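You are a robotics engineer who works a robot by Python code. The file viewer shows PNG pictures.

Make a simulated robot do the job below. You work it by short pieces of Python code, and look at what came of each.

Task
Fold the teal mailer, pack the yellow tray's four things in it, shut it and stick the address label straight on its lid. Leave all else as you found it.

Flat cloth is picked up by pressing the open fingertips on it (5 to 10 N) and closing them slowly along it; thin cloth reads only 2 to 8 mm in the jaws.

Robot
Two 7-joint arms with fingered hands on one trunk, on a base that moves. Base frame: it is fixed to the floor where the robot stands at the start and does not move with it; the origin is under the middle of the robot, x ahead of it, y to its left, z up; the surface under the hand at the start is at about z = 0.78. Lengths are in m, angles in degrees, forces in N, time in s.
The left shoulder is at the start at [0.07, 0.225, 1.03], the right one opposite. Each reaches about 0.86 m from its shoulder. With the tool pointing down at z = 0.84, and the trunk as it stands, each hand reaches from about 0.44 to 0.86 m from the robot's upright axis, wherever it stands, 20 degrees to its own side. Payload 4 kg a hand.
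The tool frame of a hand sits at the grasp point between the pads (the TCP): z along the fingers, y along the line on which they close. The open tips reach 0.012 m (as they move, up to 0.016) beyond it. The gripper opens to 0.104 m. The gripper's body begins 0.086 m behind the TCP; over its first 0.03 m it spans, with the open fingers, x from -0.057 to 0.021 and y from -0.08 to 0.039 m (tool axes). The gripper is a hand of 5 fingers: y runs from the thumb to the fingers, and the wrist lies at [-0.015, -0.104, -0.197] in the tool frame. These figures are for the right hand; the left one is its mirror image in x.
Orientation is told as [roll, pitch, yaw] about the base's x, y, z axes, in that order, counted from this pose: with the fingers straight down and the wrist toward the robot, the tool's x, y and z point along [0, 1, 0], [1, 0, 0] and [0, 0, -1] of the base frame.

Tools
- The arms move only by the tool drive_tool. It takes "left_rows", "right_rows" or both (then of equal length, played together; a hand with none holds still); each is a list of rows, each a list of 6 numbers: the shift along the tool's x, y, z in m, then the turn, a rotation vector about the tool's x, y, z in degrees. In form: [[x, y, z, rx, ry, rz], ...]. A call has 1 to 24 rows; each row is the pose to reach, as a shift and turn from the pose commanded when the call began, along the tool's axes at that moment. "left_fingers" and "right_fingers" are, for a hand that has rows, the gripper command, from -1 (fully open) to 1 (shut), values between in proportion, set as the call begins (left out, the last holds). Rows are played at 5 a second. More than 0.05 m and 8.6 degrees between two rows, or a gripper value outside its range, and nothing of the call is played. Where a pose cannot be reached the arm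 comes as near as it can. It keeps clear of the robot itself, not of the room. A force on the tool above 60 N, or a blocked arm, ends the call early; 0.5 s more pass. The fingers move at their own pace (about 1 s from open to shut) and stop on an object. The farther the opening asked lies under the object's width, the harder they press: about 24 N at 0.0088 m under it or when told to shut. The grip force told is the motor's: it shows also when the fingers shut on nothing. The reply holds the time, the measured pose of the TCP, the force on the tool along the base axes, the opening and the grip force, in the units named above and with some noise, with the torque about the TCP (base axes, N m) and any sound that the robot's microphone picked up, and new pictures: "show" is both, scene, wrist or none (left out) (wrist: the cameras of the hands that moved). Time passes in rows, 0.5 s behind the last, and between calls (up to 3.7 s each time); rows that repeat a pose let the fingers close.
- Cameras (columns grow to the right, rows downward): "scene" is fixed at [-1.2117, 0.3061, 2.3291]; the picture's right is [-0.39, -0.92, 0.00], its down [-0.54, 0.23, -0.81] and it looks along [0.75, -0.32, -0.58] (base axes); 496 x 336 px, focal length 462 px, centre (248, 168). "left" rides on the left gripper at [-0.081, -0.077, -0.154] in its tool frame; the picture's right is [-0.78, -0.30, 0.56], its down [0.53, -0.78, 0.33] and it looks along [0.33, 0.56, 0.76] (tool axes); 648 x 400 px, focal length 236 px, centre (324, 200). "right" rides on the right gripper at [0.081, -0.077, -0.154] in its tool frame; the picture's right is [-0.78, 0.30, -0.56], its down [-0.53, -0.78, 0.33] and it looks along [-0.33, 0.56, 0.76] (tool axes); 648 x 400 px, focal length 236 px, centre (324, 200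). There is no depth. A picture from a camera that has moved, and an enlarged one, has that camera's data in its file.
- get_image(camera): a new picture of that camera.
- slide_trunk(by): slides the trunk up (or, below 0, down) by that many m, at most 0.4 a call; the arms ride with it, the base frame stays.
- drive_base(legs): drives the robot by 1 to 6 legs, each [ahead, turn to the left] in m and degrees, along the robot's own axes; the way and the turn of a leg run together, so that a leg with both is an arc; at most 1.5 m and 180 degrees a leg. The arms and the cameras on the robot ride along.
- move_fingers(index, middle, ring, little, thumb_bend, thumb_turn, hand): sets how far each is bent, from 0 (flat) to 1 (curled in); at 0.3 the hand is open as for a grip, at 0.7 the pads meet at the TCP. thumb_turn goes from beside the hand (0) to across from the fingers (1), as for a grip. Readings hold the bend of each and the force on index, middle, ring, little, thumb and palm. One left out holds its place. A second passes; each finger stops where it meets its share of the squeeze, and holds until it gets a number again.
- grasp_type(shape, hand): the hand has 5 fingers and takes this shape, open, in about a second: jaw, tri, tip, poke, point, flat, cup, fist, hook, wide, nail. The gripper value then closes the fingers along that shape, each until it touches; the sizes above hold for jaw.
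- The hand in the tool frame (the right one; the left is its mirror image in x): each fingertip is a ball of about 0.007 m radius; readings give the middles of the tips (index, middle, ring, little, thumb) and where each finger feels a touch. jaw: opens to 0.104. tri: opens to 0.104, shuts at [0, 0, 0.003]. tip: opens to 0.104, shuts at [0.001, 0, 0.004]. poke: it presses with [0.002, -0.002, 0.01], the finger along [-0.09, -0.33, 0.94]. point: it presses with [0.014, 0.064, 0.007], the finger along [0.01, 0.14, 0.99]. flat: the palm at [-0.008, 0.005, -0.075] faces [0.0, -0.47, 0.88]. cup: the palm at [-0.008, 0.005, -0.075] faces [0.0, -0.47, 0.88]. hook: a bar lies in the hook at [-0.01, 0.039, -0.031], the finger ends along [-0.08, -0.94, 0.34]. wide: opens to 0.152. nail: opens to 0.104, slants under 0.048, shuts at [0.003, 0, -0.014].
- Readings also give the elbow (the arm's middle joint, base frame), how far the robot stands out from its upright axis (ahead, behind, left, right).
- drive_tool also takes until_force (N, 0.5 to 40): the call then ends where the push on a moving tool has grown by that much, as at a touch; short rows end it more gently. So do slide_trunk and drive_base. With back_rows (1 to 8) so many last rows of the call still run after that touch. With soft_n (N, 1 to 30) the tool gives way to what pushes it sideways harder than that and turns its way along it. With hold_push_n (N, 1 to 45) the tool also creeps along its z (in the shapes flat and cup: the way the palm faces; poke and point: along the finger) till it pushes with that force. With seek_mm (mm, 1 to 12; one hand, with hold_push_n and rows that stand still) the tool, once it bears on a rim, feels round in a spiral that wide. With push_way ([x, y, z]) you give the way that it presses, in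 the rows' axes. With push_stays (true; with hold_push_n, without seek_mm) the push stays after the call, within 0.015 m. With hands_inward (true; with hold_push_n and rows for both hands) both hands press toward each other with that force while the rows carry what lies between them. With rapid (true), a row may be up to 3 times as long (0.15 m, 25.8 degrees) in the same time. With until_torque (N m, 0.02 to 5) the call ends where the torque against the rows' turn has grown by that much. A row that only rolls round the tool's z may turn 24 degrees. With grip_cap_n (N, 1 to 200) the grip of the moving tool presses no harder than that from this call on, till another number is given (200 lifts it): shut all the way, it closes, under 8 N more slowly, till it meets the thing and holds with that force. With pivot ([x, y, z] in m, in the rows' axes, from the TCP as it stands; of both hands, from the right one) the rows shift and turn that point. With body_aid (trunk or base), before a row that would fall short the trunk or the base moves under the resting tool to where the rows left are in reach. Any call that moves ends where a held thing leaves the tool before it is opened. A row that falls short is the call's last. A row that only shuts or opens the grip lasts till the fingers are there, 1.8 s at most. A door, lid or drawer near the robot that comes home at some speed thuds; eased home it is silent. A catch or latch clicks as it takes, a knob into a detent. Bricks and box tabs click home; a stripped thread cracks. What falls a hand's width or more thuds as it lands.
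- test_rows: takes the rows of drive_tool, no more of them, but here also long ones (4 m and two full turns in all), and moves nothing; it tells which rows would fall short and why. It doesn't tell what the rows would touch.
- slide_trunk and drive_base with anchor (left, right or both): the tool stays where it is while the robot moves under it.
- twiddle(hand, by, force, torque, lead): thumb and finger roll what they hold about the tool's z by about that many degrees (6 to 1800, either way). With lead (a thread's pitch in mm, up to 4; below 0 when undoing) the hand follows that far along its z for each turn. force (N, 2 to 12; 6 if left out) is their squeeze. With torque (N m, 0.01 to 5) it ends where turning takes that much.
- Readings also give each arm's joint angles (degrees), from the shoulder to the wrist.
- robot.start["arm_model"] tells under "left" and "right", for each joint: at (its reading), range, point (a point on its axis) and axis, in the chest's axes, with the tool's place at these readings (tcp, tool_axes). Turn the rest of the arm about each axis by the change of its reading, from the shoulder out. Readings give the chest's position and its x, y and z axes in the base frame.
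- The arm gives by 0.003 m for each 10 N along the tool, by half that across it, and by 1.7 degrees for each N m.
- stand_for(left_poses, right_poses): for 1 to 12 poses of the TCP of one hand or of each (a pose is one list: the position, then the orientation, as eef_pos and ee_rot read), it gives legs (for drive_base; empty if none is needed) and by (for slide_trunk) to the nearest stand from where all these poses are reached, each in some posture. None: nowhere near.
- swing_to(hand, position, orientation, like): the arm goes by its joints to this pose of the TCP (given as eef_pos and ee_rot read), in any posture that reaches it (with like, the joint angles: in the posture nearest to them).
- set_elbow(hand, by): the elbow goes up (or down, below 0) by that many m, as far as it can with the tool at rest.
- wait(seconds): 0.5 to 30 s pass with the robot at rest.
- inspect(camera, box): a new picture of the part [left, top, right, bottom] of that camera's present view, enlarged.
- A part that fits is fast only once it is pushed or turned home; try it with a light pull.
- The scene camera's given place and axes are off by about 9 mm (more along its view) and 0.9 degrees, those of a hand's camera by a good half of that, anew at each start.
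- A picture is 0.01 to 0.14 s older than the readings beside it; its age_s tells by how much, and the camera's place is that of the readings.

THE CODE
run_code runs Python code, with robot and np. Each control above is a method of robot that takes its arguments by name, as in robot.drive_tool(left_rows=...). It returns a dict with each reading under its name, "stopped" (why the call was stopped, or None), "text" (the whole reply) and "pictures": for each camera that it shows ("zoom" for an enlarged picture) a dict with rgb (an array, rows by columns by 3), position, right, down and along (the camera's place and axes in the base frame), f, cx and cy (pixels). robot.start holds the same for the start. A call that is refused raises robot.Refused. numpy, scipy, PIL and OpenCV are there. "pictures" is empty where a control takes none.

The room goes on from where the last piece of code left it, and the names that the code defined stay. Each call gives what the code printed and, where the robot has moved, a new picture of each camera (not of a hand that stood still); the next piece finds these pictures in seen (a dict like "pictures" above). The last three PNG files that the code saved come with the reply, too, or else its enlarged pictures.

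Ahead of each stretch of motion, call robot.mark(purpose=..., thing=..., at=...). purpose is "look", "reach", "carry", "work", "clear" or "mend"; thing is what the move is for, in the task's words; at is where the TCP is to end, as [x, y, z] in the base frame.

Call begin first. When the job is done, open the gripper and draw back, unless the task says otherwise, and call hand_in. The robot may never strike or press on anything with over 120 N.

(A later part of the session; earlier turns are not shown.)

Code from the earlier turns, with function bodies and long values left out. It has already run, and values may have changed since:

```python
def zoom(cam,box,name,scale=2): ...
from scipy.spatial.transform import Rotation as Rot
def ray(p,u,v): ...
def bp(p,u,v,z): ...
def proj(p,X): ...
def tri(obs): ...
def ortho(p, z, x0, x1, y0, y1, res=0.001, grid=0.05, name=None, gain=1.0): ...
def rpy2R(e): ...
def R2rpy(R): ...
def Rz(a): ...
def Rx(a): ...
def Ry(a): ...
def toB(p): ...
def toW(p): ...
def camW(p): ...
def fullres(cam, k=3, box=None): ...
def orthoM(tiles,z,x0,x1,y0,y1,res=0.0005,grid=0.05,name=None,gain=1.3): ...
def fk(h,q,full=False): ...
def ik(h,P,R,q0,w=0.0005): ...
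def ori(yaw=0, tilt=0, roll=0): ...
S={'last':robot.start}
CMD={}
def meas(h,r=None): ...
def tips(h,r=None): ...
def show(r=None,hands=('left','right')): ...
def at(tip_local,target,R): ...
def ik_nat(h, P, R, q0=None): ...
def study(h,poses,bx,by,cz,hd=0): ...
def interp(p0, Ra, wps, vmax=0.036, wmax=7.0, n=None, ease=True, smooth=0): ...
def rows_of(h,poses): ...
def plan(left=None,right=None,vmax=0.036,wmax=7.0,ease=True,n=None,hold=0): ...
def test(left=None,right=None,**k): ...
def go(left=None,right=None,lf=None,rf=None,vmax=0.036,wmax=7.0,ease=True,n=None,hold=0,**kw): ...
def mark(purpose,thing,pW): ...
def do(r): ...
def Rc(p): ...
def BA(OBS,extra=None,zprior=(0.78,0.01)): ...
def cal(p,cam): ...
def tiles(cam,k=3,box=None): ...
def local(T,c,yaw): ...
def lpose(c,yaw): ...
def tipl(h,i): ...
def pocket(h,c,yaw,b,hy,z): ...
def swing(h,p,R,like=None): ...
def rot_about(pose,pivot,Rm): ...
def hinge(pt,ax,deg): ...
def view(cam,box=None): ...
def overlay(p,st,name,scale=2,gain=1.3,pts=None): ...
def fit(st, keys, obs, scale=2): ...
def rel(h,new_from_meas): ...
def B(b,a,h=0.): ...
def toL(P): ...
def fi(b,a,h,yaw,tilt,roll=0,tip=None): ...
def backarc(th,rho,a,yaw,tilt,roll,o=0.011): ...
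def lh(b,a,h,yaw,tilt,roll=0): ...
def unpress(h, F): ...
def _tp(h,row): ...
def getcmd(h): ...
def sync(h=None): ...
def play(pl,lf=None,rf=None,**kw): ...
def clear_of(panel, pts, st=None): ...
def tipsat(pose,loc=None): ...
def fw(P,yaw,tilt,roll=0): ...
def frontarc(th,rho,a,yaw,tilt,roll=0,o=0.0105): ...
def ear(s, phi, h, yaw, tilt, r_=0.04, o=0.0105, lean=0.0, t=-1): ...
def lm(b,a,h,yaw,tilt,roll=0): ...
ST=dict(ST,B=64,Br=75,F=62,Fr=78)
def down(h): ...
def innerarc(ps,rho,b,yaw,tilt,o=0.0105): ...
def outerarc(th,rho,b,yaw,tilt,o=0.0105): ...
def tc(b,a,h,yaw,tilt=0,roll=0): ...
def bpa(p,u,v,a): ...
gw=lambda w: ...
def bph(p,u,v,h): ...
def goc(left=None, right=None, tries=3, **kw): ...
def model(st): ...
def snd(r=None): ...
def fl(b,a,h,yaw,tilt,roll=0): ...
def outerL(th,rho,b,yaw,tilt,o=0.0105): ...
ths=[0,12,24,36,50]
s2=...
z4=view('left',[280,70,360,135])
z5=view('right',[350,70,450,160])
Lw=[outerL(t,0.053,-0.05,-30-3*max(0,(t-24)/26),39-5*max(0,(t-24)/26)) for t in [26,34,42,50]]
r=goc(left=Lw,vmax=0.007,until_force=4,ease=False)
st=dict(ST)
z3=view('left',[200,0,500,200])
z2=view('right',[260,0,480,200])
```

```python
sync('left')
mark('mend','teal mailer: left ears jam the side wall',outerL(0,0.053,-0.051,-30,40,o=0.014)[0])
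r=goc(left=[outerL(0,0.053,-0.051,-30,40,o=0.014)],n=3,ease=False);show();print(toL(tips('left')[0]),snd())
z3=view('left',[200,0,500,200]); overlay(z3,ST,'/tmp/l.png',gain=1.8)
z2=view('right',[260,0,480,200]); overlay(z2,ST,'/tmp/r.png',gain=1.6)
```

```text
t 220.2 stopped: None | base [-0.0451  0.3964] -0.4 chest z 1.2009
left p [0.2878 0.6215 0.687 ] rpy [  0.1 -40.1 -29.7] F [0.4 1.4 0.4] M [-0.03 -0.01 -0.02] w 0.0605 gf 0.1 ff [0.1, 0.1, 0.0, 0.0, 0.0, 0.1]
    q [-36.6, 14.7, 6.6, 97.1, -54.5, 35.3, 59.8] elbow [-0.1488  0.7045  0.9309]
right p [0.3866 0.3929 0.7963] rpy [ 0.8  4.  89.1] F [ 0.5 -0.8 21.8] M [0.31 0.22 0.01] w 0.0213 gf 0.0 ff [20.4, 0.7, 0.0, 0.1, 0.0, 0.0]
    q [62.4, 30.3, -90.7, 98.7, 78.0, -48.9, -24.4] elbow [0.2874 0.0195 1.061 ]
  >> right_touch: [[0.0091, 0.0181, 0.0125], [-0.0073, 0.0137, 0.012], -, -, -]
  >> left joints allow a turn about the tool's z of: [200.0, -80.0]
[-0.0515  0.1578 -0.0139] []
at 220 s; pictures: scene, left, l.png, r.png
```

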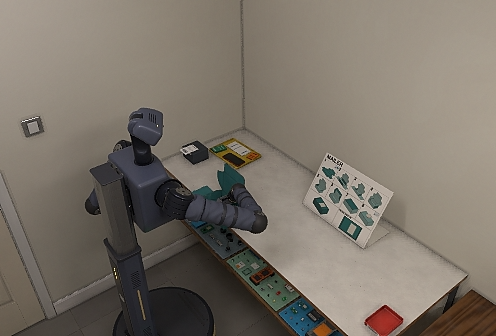

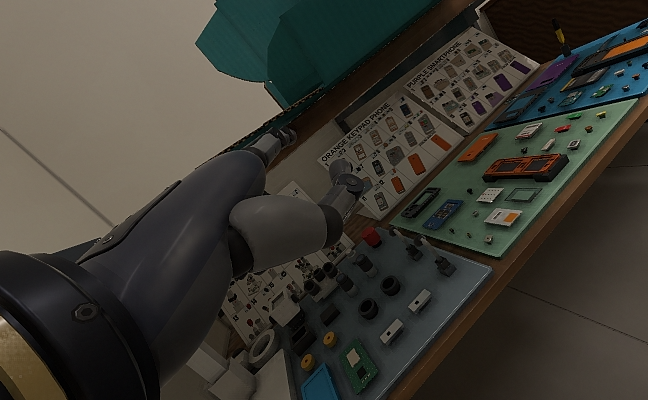

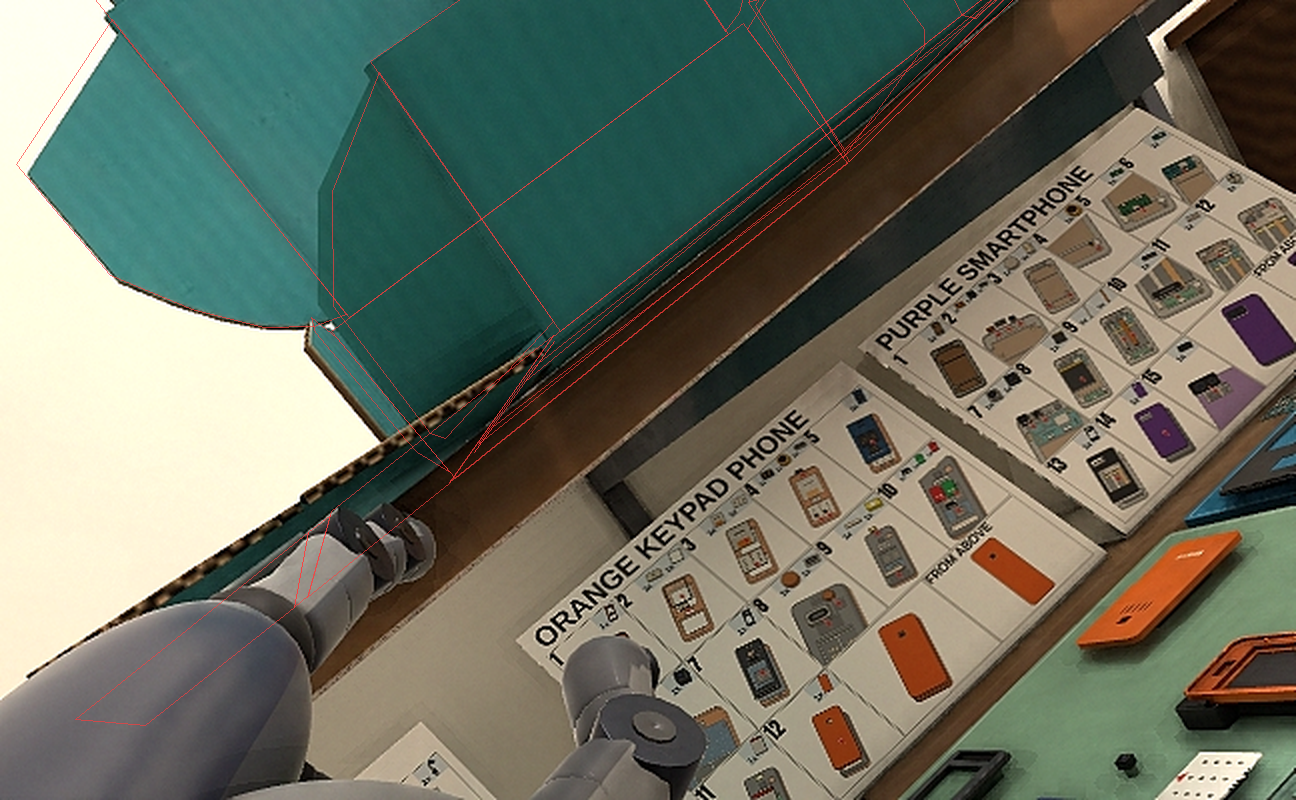

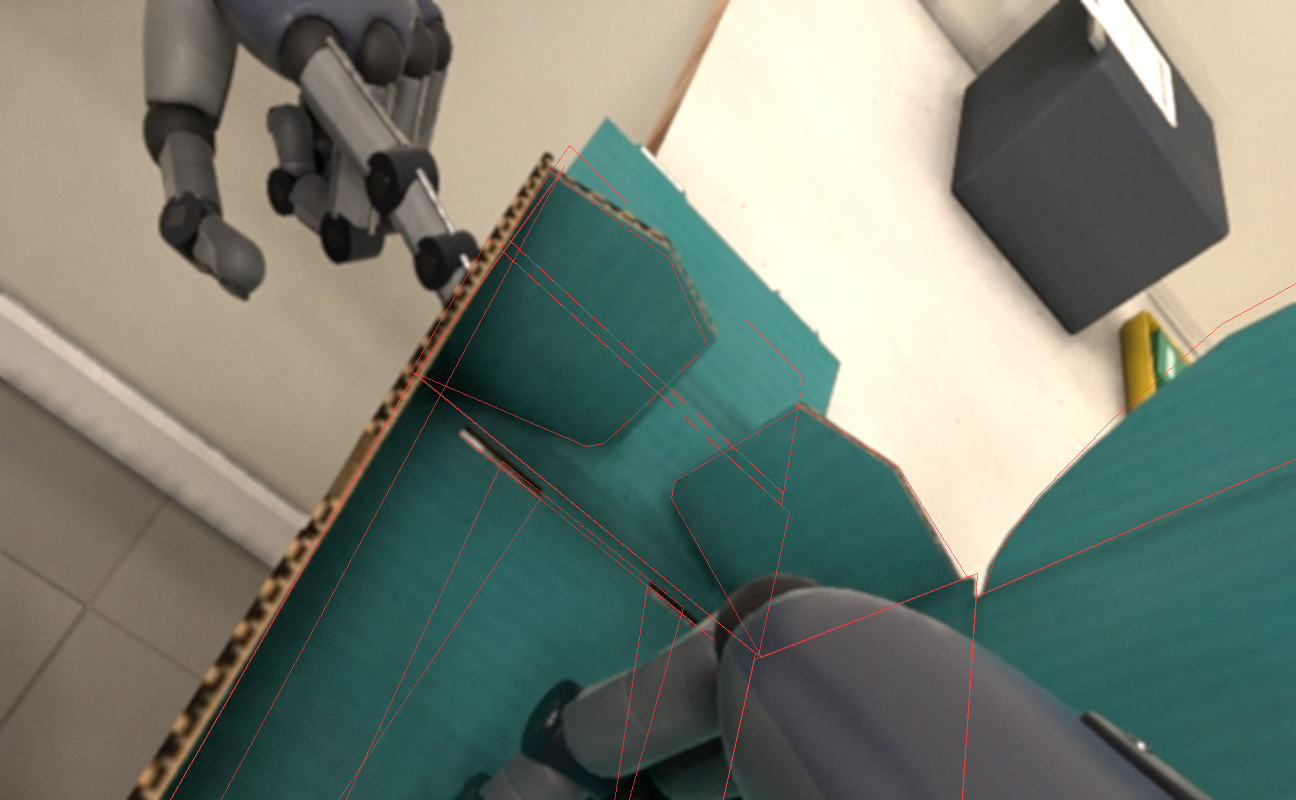

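```python
st=dict(ST);st['Ol']=7
s2=fit(st,['Ol','Fl','Bl','F','B','x','y','yaw'],[(z2,'Il',1,607,120),(z2,'Il',2,840,362),(z2,'Fl',3,714,335),(z2,'Fl',2,665,243),(z2,'F',2,548,158),(z2,'Bl',3,801,405),(z2,'Bl',2,897,466),(z2,'slots',3,501,461),(z2,'slots',2,673,603),(z3,'F',2,372,68),(z3,'Ol',0,540,350),(z3,'Fl',2,322,192),(z3,'Il',1,30,673)])
ST.update({k:s2[k] for k in ['Ol','Fl','Bl','F','B','x','y','yaw']})
P=model(ST)[0];print(toL(P['Fl'][3]),toL(P['Bl'][3]))
bc=(toL(P['Fl'][3])[0]+toL(P['Bl'][3])[0])/2-0.011
sync('right');pR,RR=CMD['right']
Rw=[(pR+[0,0.003,0.03],RR),tc(bc,0.02,0.066,90,14,3),tc(bc,0.087,0.064,90,18,4),tc(bc,0.087,0.036,90,18,4),tc(bc,0.075,0.030,90,18,4),tc(bc,0.060,0.0275,90,18,4)]
test(right=Rw,vmax=0.025)
```

```text
{'x': 0.3821, 'y': 0.4272, 'tilt': 0, 'B': 84.3, 'L': 4.3, 'yaw': -1.4, 'roll': 0, 'Or': 90, 'Br': 90, 'Wr': -10.1, 'F': 87.1, 'Fr': 90, 'Sr': 78, 'Ir': 102, 'Fl': 66.7, 'Bl': 64.1, 'Ol': 5.7} res [-1.3 -2.3  0.4  2.5 -3.8 -1.7  3.   0.8 11.4 -4.8  0.1 -0.6 -0.3  0.7  3.  -3.3  9.1  6.3 -8.3 -7.7  6.5 -8.3  1.4 -3.1 -2.3  1.9]
[-0.0129  0.1227  0.0464] [0.0163 0.125  0.0487]
10 rows: every row is in reach
right fingertips at the last pose, as now bent (base frame): [[0.581, -0.231, 0.812], [0.585, -0.247, 0.811], [0.588, -0.263, 0.814], [0.59, -0.28, 0.824], [0.55, -0.243, 0.802]]
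at 220 s; pictures: scene
```

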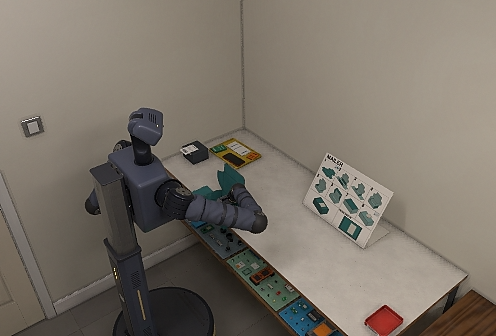

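```python
mark('mend','teal mailer: hold the left ears in',B(bc,0.0895,0.031))
r=goc(right=[(pR+[0,0.0,0.02],RR),tc(bc,-0.005,0.056,90,10,2)],vmax=0.025)
r=goc(right=[tc(bc,0.04,0.064,90,18,3),tc(bc,0.089,0.06,90,22,4),tc(bc,0.09,0.0315,90,22,4)],rf=gw(0.09),vmax=0.025);show(hands=['right']);print(toL(tips('right')))
r=do(robot.drive_tool(right_rows=[[0]*6]*3,hold_push_n=12,push_way=down('right')));sync('right');show(hands=['right']);print(toL(tips('right')),r['right_bend'])
z3=view('left',[200,0,500,200]); overlay(z3,ST,'/tmp/l.png',gain=1.8)
z2=view('right',[230,100,480,330]); overlay(z2,ST,'/tmp/r.png',gain=1.6)
```

```text
t 223.1 stopped: None | base [-0.0451  0.3964] -0.4 chest z 1.199
right p [0.376  0.517  0.8141] rpy [  4.4 -21.8  86.8] F [-0.1 -0.4  0.6] M [-0.06 -0.02 -0.02] w 0.0915 gf 0.1 ff [0.0, 0.1, 0.0, 0.0, 0.5, 0.1]
    q [50.8, 21.9, -82.1, 91.4, 91.0, -32.0, -40.0] elbow [0.275  0.0662 1.003 ]
  >> right_touch: [-, -, -, -, [0.0025, -0.0611, 0.0089]]
  >> right joints allow a turn about the tool's z of: [0.0, -150.0]
[[-0.0126  0.1395  0.0483]
 [ 0.0043  0.1388  0.0463]
 [ 0.0215  0.1379  0.0481]
 [ 0.0367  0.1311  0.0628]
 [-0.0103  0.0412  0.0087]]
t 224.2 stopped: None | base [-0.0451  0.3964] -0.4 chest z 1.2002
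right p [0.3773 0.5169 0.8126] rpy [  4.1 -21.   86.8] F [-0.3 -1.7 12.8] M [-0.76  0.07 -0.02] w 0.091 gf 0.0 ff [0.0, 0.0, 0.0, 0.0, 13.3, 0.0]
    q [51.3, 21.6, -82.6, 91.2, 89.8, -32.2, -38.5] elbow [0.2703 0.0662 1.0078]
  >> left_mean force: [0.17, -0.39, -0.25]
  >> right_mean force: [-1.13, 0.11, 10.67]
  >> right_touch: [-, -, -, -, [0.001, -0.0596, 0.0096]]
  >> right joints allow a turn about the tool's z of: [0.0, -150.0]
[[-0.0113  0.1396  0.0461]
 [ 0.0056  0.1388  0.0441]
 [ 0.0229  0.138   0.046 ]
 [ 0.0379  0.1314  0.061 ]
 [-0.009   0.0408  0.0079]] [0.35, 0.36, 0.36, 0.37, 0.35, 0.98]
at 224 s; pictures: scene, right, l.png, r.png
```

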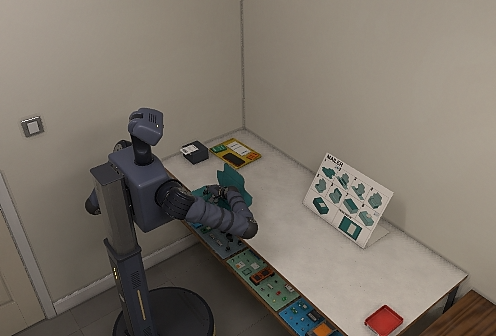

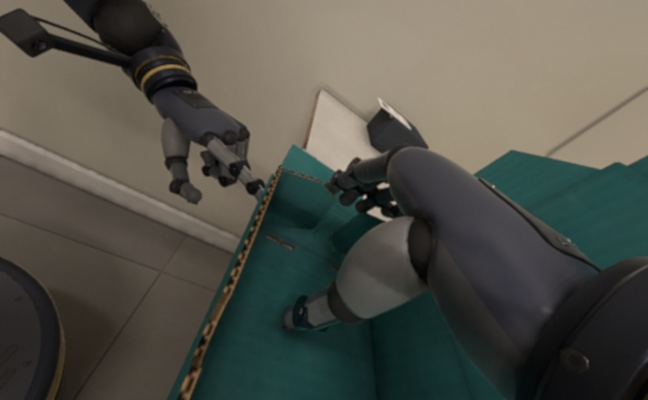

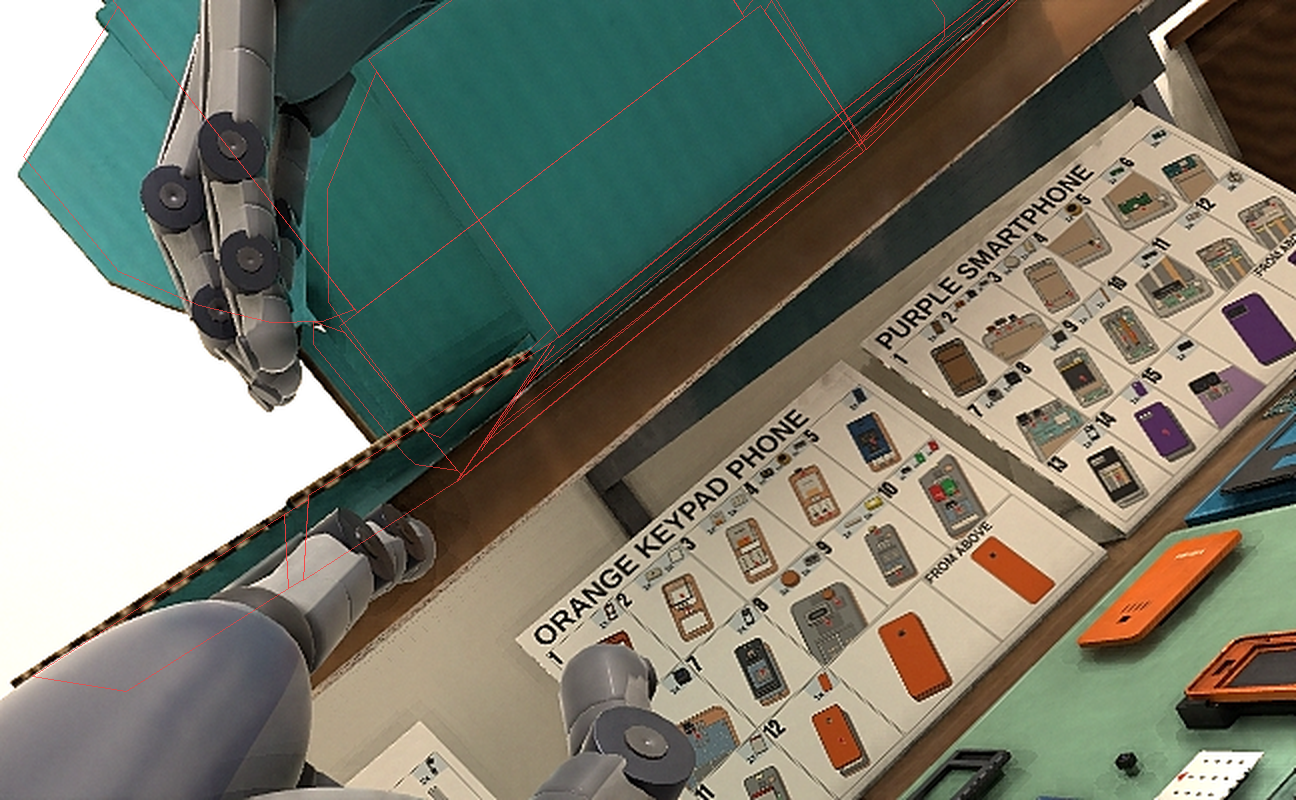

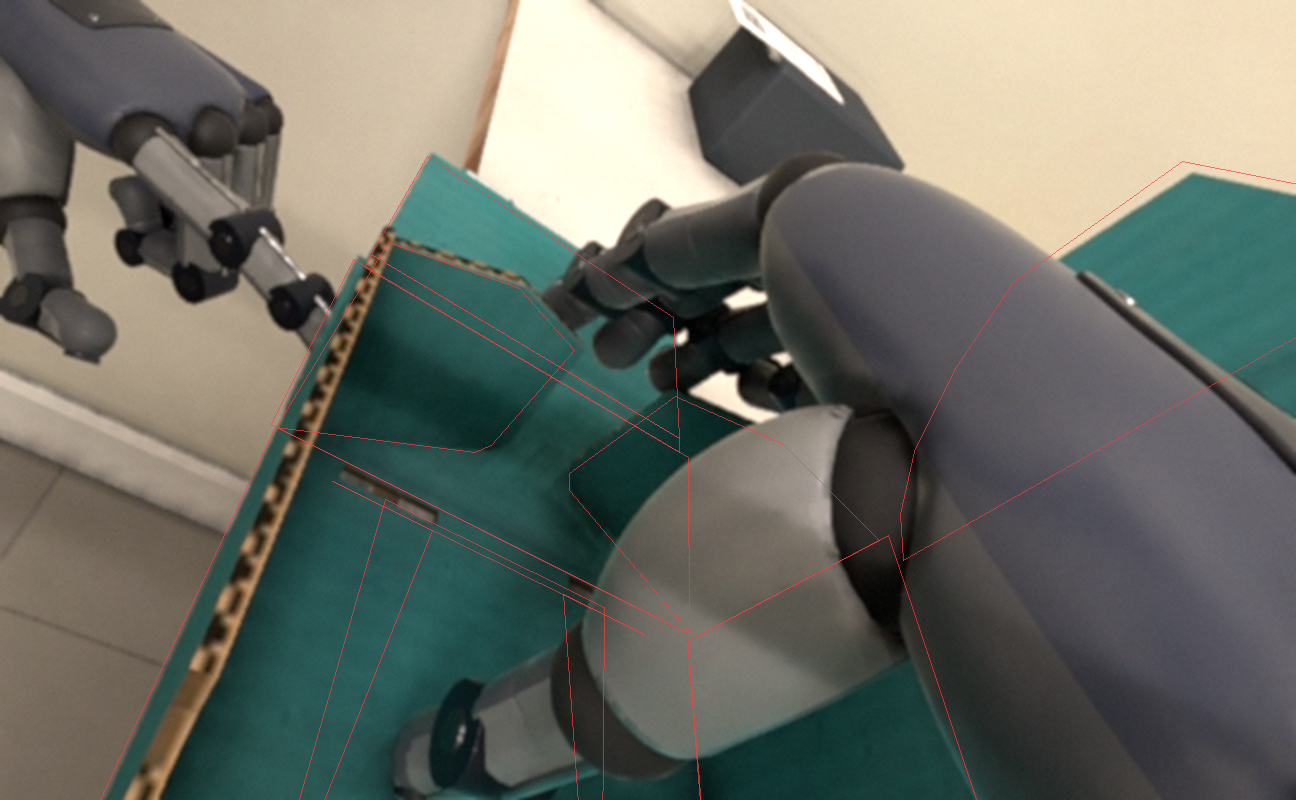

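```python
ST['y']+=0.0035;ST['x']+=0.002
r=do(robot.move_fingers(index=0.53,middle=0.53,ring=0.53,little=0.53,hand='right'));show(hands=['right']);print(toL(tips('right')),r['right_bend'])
st=dict(ST);st.update(Fl=85,Bl=85)
z3=view('left',[200,0,500,200]); overlay(z3,st,'/tmp/l.png',gain=1.8)
z2=view('right',[230,100,480,330]); overlay(z2,st,'/tmp/r.png',gain=1.6)
```

```text
t 225.4 stopped: None | base [-0.0451  0.3964] -0.4 chest z 1.2001
right p [0.3777 0.5173 0.8126] rpy [  4.1 -21.   86.8] F [-0.9  0.1 12.2] M [-0.68  0.08 -0.01] w 0.0691 gf 6.9 ff [0.3, 0.1, 0.3, 0.0, 12.3, 0.1]
    q [51.3, 21.5, -82.6, 91.1, 89.8, -32.3, -38.6] elbow [0.2735 0.0676 1.0065]
  >> left_mean force: [-0.13, 0.15, 0.18]
  >> right_mean force: [-0.91, 0.52, 12.42]
  >> right_touch: [-, -, -, -, [-0.0006, -0.0598, 0.0089]]
[[-0.0147  0.1156  0.0373]
 [ 0.0031  0.1145  0.0361]
 [ 0.0196  0.1146  0.039 ]
 [ 0.0438  0.1263  0.0567]
 [-0.011   0.0383  0.0081]] [0.52, 0.53, 0.53, 0.39, 0.35, 0.98]
at 226 s; pictures: scene, right, l.png, r.png
```

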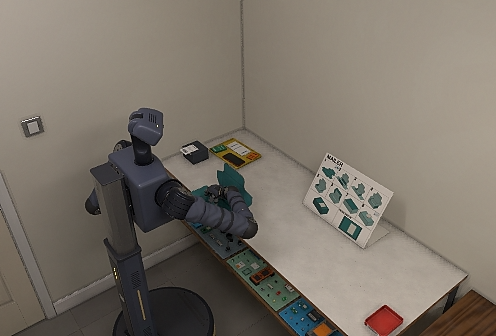

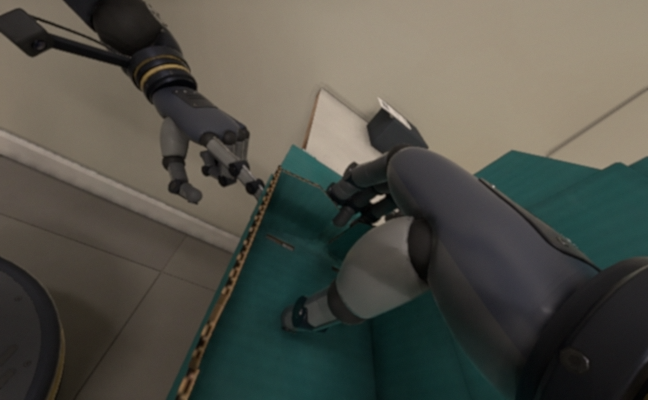

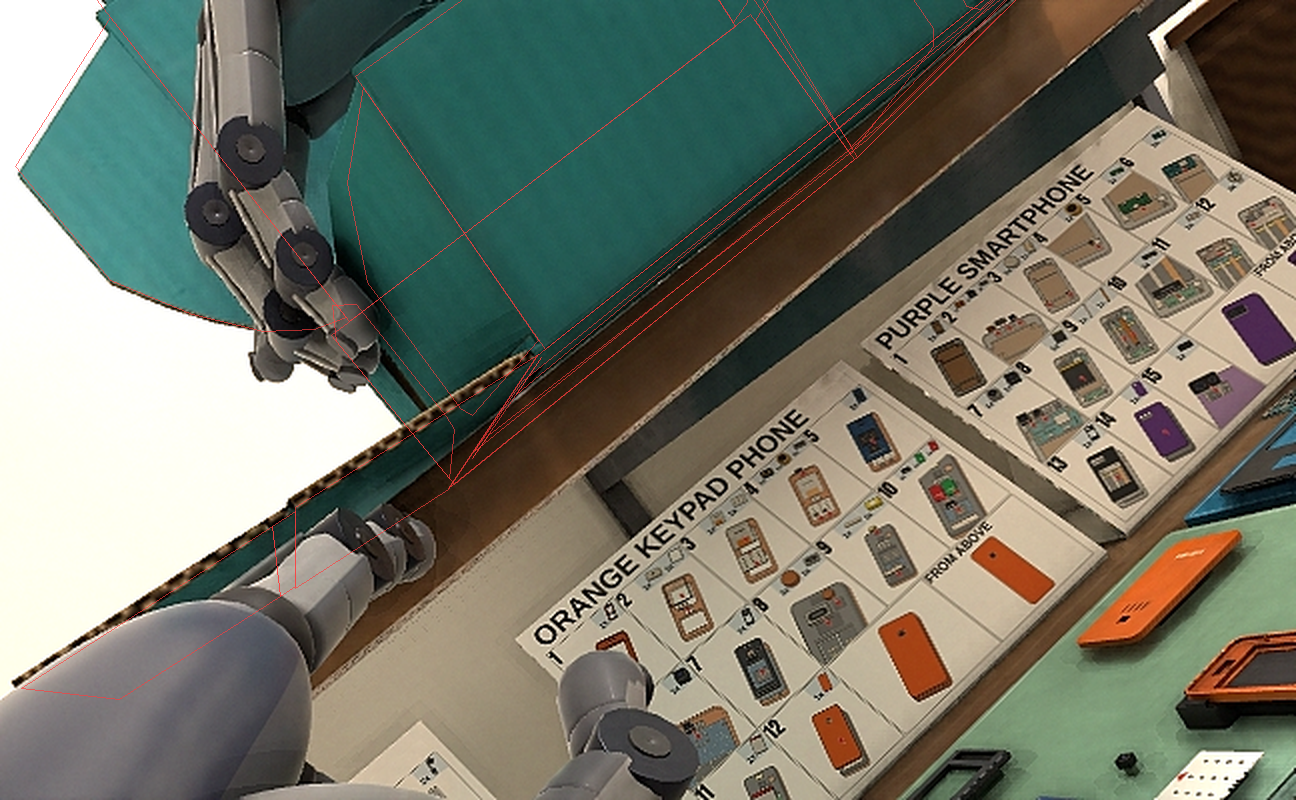

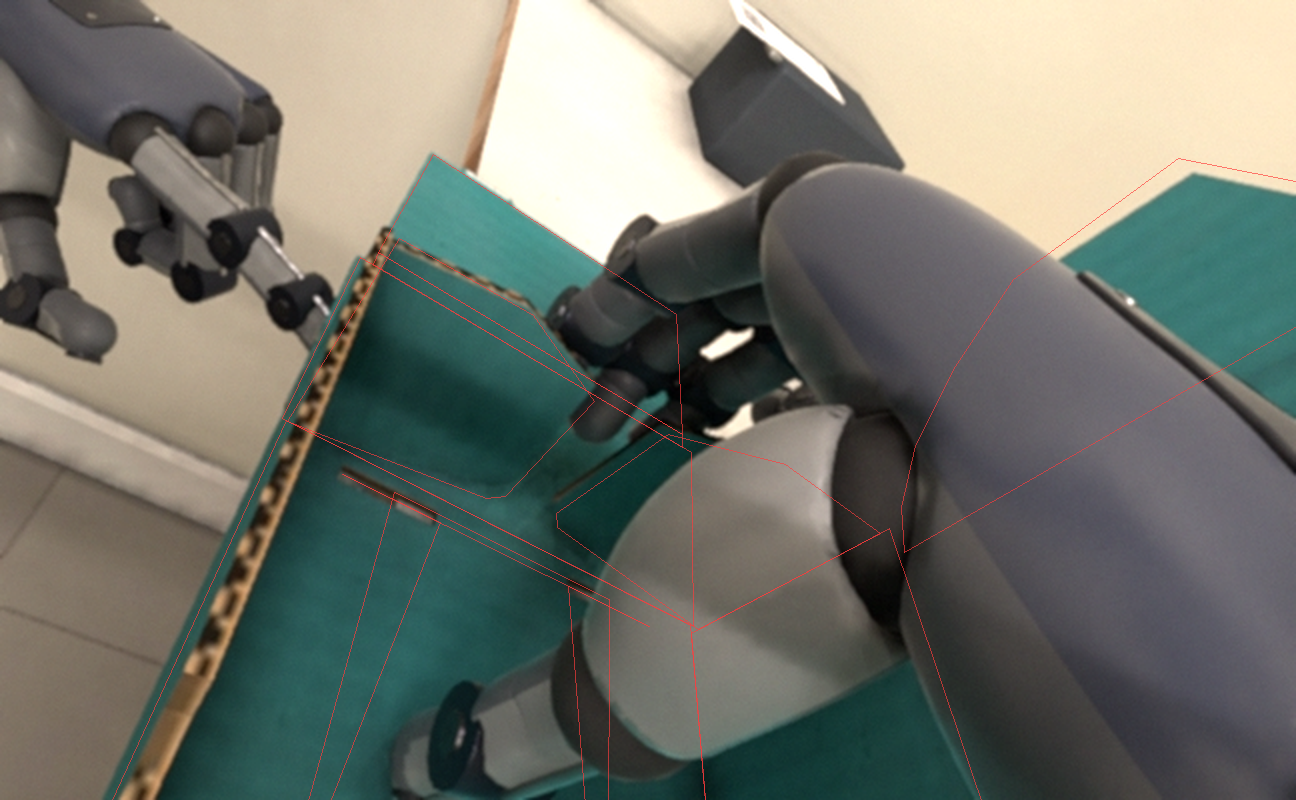

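```python
sync('left')
Lw=[outerL(t,0.053,-0.05,-30-3*max(0,(t-24)/26),40-6*max(0,(t-24)/26)) for t in [0,14,26,39,52]]
mark('work','teal mailer: fold the left outer side wall up',Lw[-1][0])
r=goc(left=Lw,vmax=0.009,until_force=6.5,ease=False);show();print(toL(tips('left')[0]),snd())
st=dict(ST);st.update(Ol=52,Fl=85,Bl=85)
z3=view('left',[150,0,500,220]); overlay(z3,st,'/tmp/l.png',gain=1.8)
z2=view('right',[200,60,480,330]); overlay(z2,st,'/tmp/r.png',gain=1.6)
```

```text
t 228.5 stopped: None | base [-0.0451  0.3964] -0.4 chest z 1.1998
left p [0.2899 0.6237 0.7423] rpy [ -0.3 -33.5 -34.5] F [ 0.   0.5 -2.2] M [0.04 0.15 0.1 ] w 0.0573 gf 2.0 ff [2.3, 0.0, 0.1, 0.0, 0.1, 0.0]
    q [-41.2, 33.5, 0.0, 112.5, -61.4, 20.1, 80.6] elbow [-0.1379  0.8041  0.9805]
right p [0.3761 0.5167 0.8128] rpy [  4.1 -21.   86.8] F [-1.4 -1.1 11.3] M [-0.61  0.05 -0.01] w 0.0678 gf 5.7 ff [0.1, 0.0, 0.0, 0.1, 11.6, 0.1]
    q [51.4, 21.6, -82.6, 91.2, 89.7, -32.3, -38.4] elbow [0.2735 0.0676 1.0065]
  >> left_touch: [[-0.0179, 0.1013, -0.0214], -, -, -, -]
  >> right_touch: [-, -, -, -, [-0.0011, -0.0601, 0.0094]]
  >> left joints allow a turn about the tool's z of: [220.0, -140.0]
[-0.0503  0.1435  0.0308] []
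at 229 s; pictures: scene, left, l.png, r.png
```

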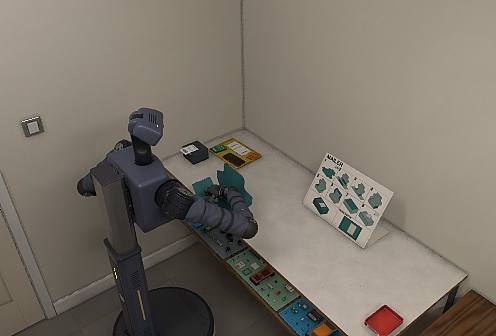

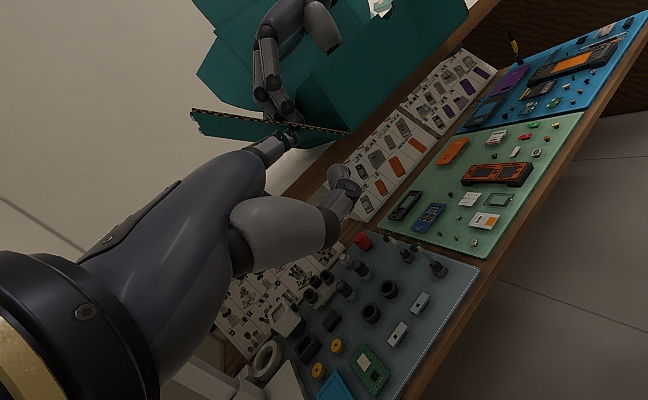

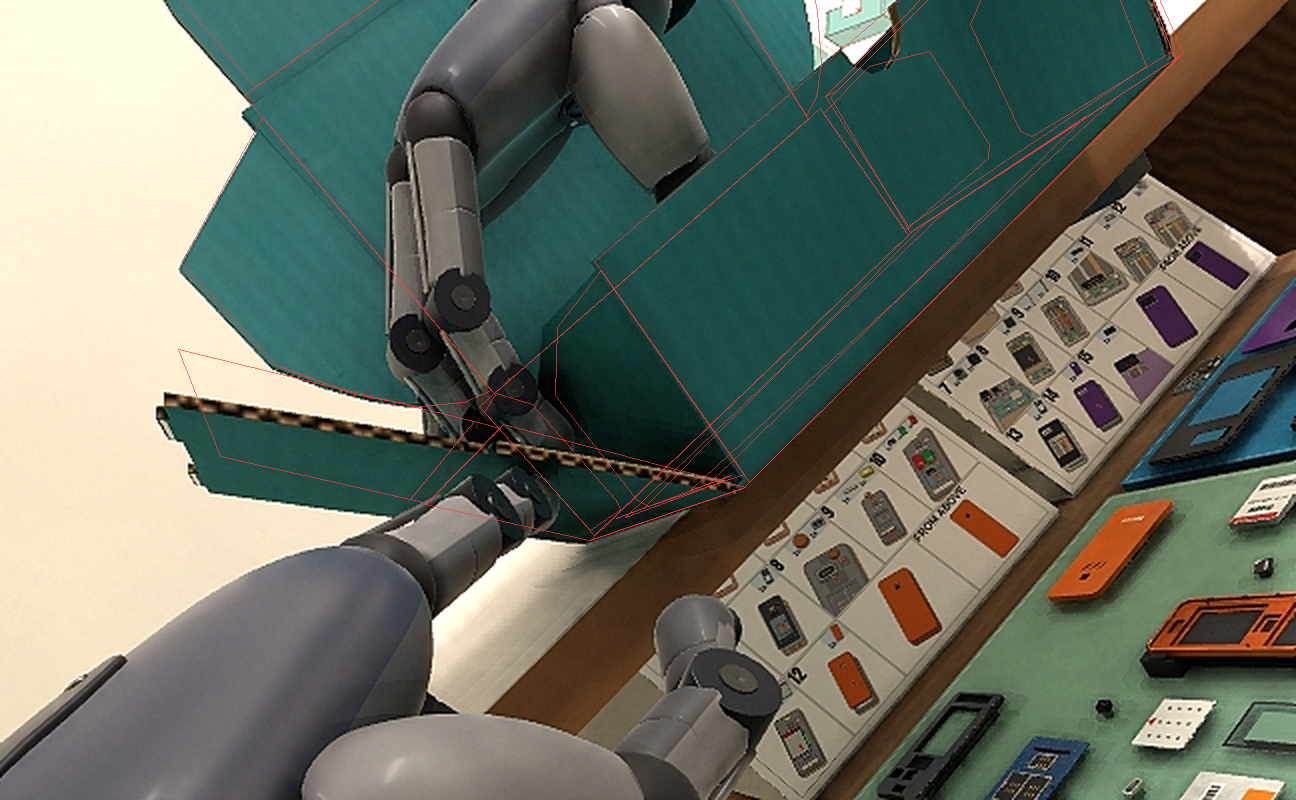

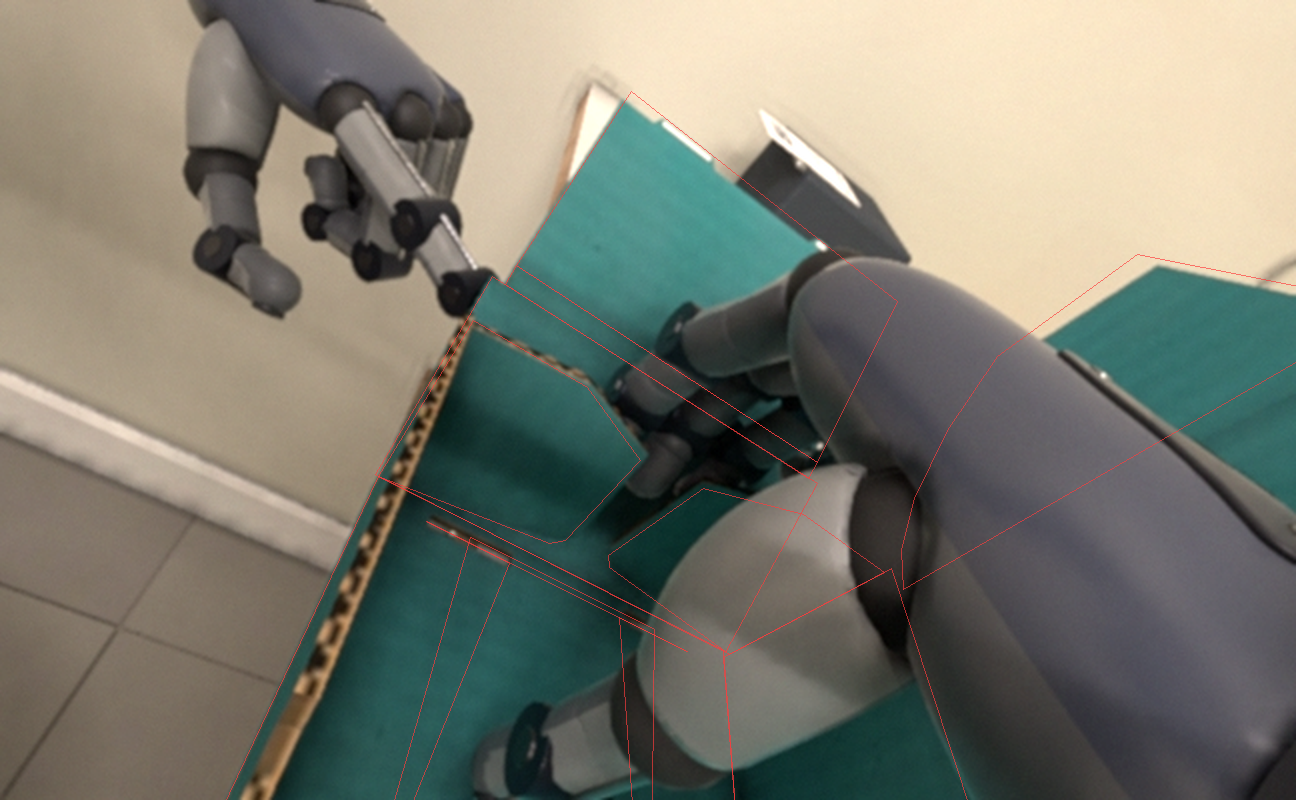

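```python
sync()
th=tips('right')[4];ax=Rz(ST['yaw'])@np.array([1,0,0.])
rot=lambda d:Rot.from_rotvec(ax*np.radians(d)).as_matrix()
Rw=[rot_about(CMD['right'],th,rot(d)) for d in (6,12,18)]
loc=np.array(S['last']['right_fingertips']);print(toL(tipsat(Rw[-1],loc)),R2rpy(Rw[-1][1]))
Lw=[outerL(56,0.056,-0.048,-35,32),outerL(66,0.062,-0.046,-38,29),outerL(77,0.068,-0.044,-41,26)]
Lb=[outerL(62,0.09,-0.042,-45,24),outerL(40,0.11,-0.04,-48,24)]
def innerL(ps,r_,b,yaw,tilt,o=0.0105,ol=92):
    # ps: angle of the inner wall from the outward level; hinge on top of the outer wall
    t=np.radians(ps);u=np.radians(ol)
    return fl(b,0.103+0.0635*np.cos(u)+r_*np.cos(t)+o*np.sin(t),-0.0012+0.0635*np.sin(u)+r_*np.sin(t)-o*np.cos(t),yaw,tilt)
Lc=[outerL(58,0.11,-0.04,-50,22),outerL(75,0.11,-0.04,-52,20),outerL(90,0.112,-0.04,-54,18)]+[innerL(p,0.05,-0.04,-56,t) for p,t in [(110,15),(130,10),(150,5),(170,0),(182,-3)]]
test(left=Lw,right=Rw,n=5)
test(left=Lw+Lb+Lc,vmax=0.025)
study('left',[('c',*Lc[2]),('e',*Lc[-1])],-0.045,0.396,1.20)
```

```text
[[-0.0165  0.1035  0.0544]
 [ 0.0008  0.1035  0.0537]
 [ 0.0179  0.102   0.0566]
 [ 0.0414  0.1082  0.077 ]
 [-0.0131  0.0404  0.0025]] [  4.9502 -39.9356  86.6735]
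5 rows: every row is in reach
left fingertips at the last pose, as now bent (base frame): [[0.627, -0.191, 0.842], [0.697, -0.107, 0.83], [0.713, -0.111, 0.834], [0.724, -0.113, 0.837], [0.634, -0.124, 0.816]]
right fingertips at the last pose, as now bent (base frame): [[0.61, -0.225, 0.837], [0.614, -0.241, 0.836], [0.617, -0.258, 0.839], [0.627, -0.28, 0.86], [0.549, -0.242, 0.785]]
13 rows: every row is in reach
left fingertips at the last pose, as now bent (base frame): [[0.553, -0.212, 0.851], [0.637, -0.153, 0.892], [0.65, -0.163, 0.897], [0.658, -0.17, 0.901], [0.581, -0.145, 0.859]]
c        [  1.  84. -44. 127.  99.  -9. -47.] err 0.000 0.0 elbow [0.04 0.95 1.15] wrist [0.23 0.76 1.  ]
e        [ 26.  67. -56. 133.  53. -51.   4.] err 0.000 0.0 elbow [0.1  0.92 1.07] wrist [0.26 0.66 1.04]
at 229 s; pictures: scene
```

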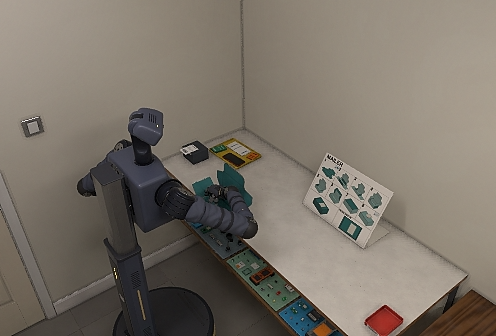

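```python
Rw=[rot_about(CMD['right'],th,rot(d)) for d in (6,12,17)]
Rr=interp(*CMD['right'],Rw,n=4,ease=False);Ll=interp(*CMD['left'],Lw,n=5,ease=False)
r=play({'left':[CMD['left']]+Ll,'right':Rr+[Rr[-1]]*2});show();print(toL(tips('left')[0]),toL(tips('right')),snd())
st=dict(ST);st.update(Ol=75,Fl=80,Bl=80)
z3=view('left',[150,0,600,260]); overlay(z3,st,'/tmp/l.png',gain=1.8)
z2=view('right',[200,100,480,400]); overlay(z2,st,'/tmp/r.png',gain=1.6)
```

```text
!! right off by [ 0.0013 -0.0034  0.0062] 1.2
t 230.2 stopped: None | base [-0.0451  0.3964] -0.4 chest z 1.201
left p [0.296  0.6198 0.7797] rpy [ -0.2 -26.  -42.4] F [ 0.3  1.3 -1.8] M [0.01 0.11 0.07] w 0.0636 gf 1.3 ff [1.6, 0.0, 0.0, 0.0, 0.0, 0.0]
    q [-35.6, 62.1, -13.9, 121.0, -68.5, 4.2, 105.1] elbow [-0.0476  0.9119  1.0618]
right p [0.3765 0.5069 0.8269] rpy [  4.8 -37.8  86.5] F [ 0.2 -4.4 12.1] M [-0.64  0.09 -0.01] w 0.0663 gf 5.7 ff [0.5, 0.0, 0.1, 0.0, 11.3, 0.1]
    q [36.2, 23.6, -66.6, 88.8, 112.1, -35.1, -71.9] elbow [0.2134 0.0564 0.9541]
  >> left_touch: [[-0.0081, 0.1047, -0.0245], -, -, -, -]
  >> right_touch: [[0.0072, 0.0249, 0.009], -, -, -, [0.004, -0.0585, 0.0105]]
  >> left joints allow a turn about the tool's z of: [230.0, -160.0]
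  >> right joints allow a turn about the tool's z of: [20.0, -140.0]
[-0.0378  0.1344  0.0624] [[-0.0151  0.1012  0.0589]
 [ 0.0022  0.1011  0.0583]
 [ 0.0188  0.0995  0.0618]
 [ 0.0429  0.1065  0.0814]
 [-0.0119  0.0365  0.01  ]] []
at 231 s; pictures: scene, right, left, l.png, r.png
```

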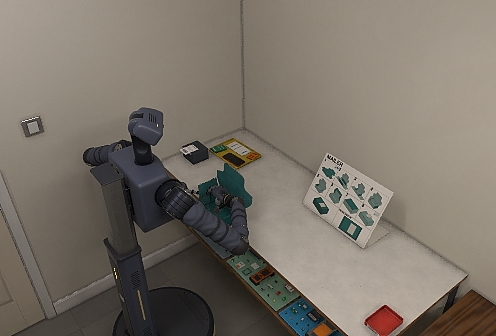

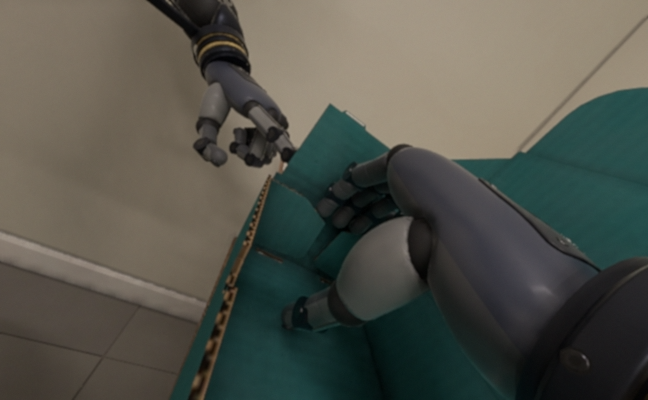

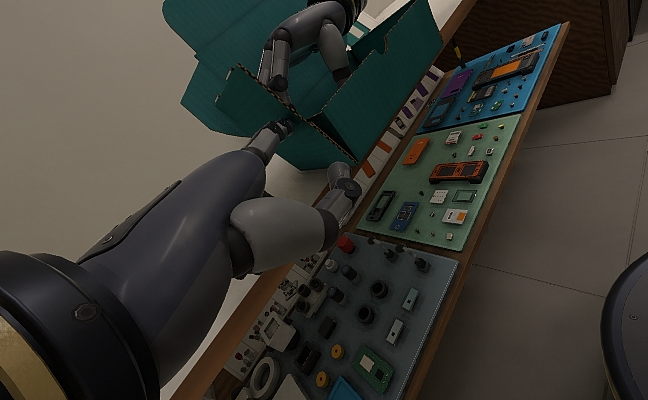

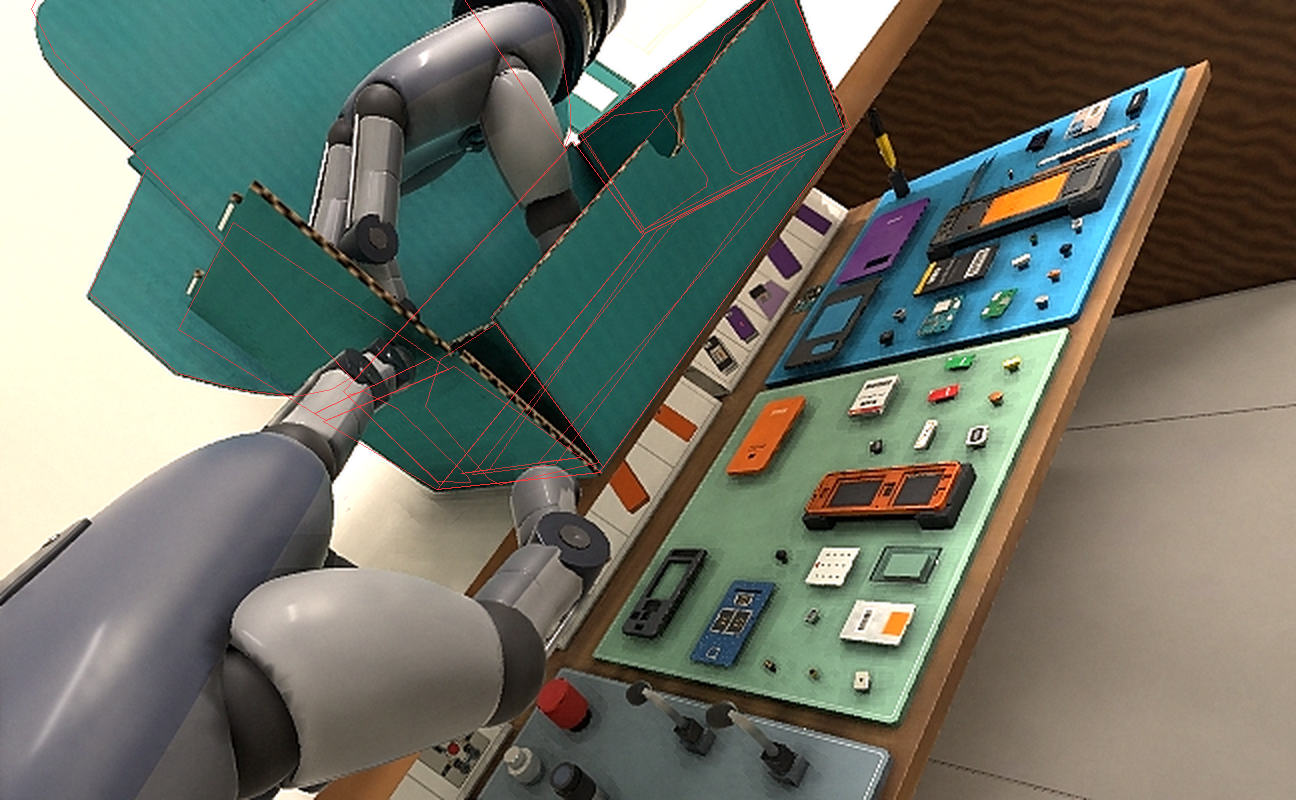

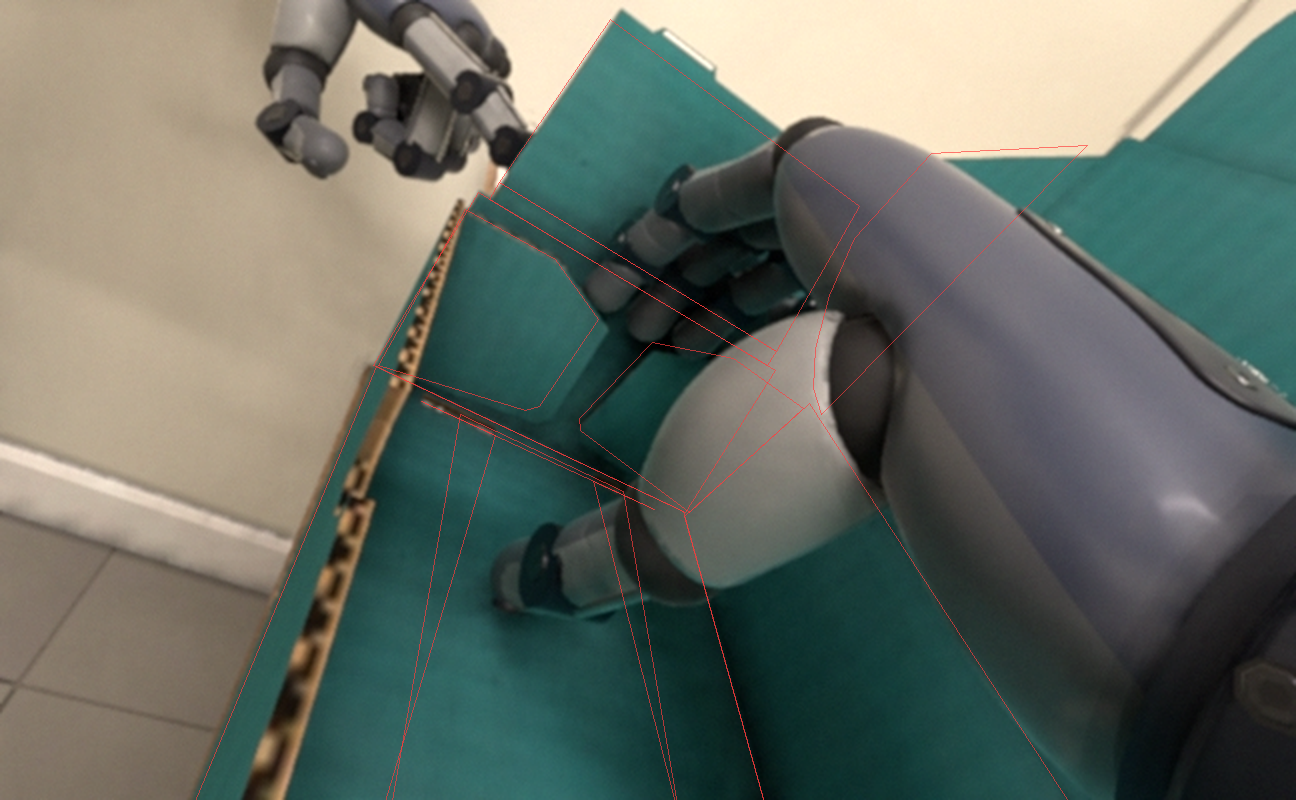

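```python
sync()
mark('reach','teal mailer: left inner wall',Lb[-1][0])
r=goc(left=[outerL(64,0.088,-0.041,-45,24,o=0.012),outerL(40,0.11,-0.04,-48,24,o=0.013)],vmax=0.025);print(r['left_finger forces'])
sync('right');pR,RR=CMD['right']
Rw=[(pR+[0,-0.004,0.024],RR),tc(-0.003,0.02,0.058,90,16,2),tc(0,-0.035,0.036,90,-3,1),tc(0,-0.04,0.0145,90,-5,1)]
mark('reach','teal mailer: hold the base',Rw[-1][0])
r=goc(right=Rw,rf=gw(0.02),vmax=0.03,wmax=8)
r=do(robot.drive_tool(right_rows=[[0]*6]*4,hold_push_n=22,push_way=down('right'),push_stays=True));sync('right');show()
print(toL(tips('right')),toL(tips('left')[0]))
st=dict(ST);st.update(Ol=36,Fl=75,Bl=75)
z3=view('left',[150,0,600,260]); overlay(z3,st,'/tmp/l.png',gain=1.8)
z2=view('right',[260,0,480,200]); overlay(z2,st,'/tmp/r.png',gain=1.6)
```

```text
(flicker)
[0.0, 0.1, 0.0, 0.1, 0.0, 0.0]
t 237.3 stopped: None | base [-0.0451  0.3964] -0.4 chest z 1.2004
left p [0.3053 0.694  0.7795] rpy [  0.  -24.3 -49.6] F [-0.2 -0.6 -0.2] M [ 0.01 -0.01  0.01] w 0.0588 gf 0.1 ff [0.0, 0.0, 0.0, 0.1, 0.0, 0.0]
    q [-39.3, 57.7, 4.4, 110.3, -57.0, 30.1, 92.0] elbow [-0.066   0.903   1.0511]
right p [0.3829 0.3947 0.7943] rpy [ 0.9  3.6 88.6] F [-1.2 -0.3 22.5] M [ 0.25  0.1  -0.01] w 0.0204 gf 0.1 ff [17.2, 5.1, 0.0, 0.0, 0.1, 0.1]
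    q [60.9, 30.1, -89.4, 98.9, 76.5, -49.5, -23.5] elbow [0.2854 0.0243 1.0585]
  >> left_mean force: [0.12, 0.0, -0.04]
  >> right_mean force: [0.25, 0.56, 15.13]
  >> right_touch: [[0.0082, 0.0127, 0.0107], [-0.0112, 0.0108, 0.0105], -, -, -]
  >> right joints allow a turn about the tool's z of: [120.0, -160.0]
[[-0.0065 -0.0235  0.0077]
 [ 0.0108 -0.0213  0.0079]
 [ 0.0279 -0.0193  0.0104]
 [ 0.043  -0.0165  0.0223]
 [-0.0006 -0.0546  0.0109]] [-0.0427  0.1957  0.0594]
at 237 s; pictures: scene, right, left, l.png, r.png
```

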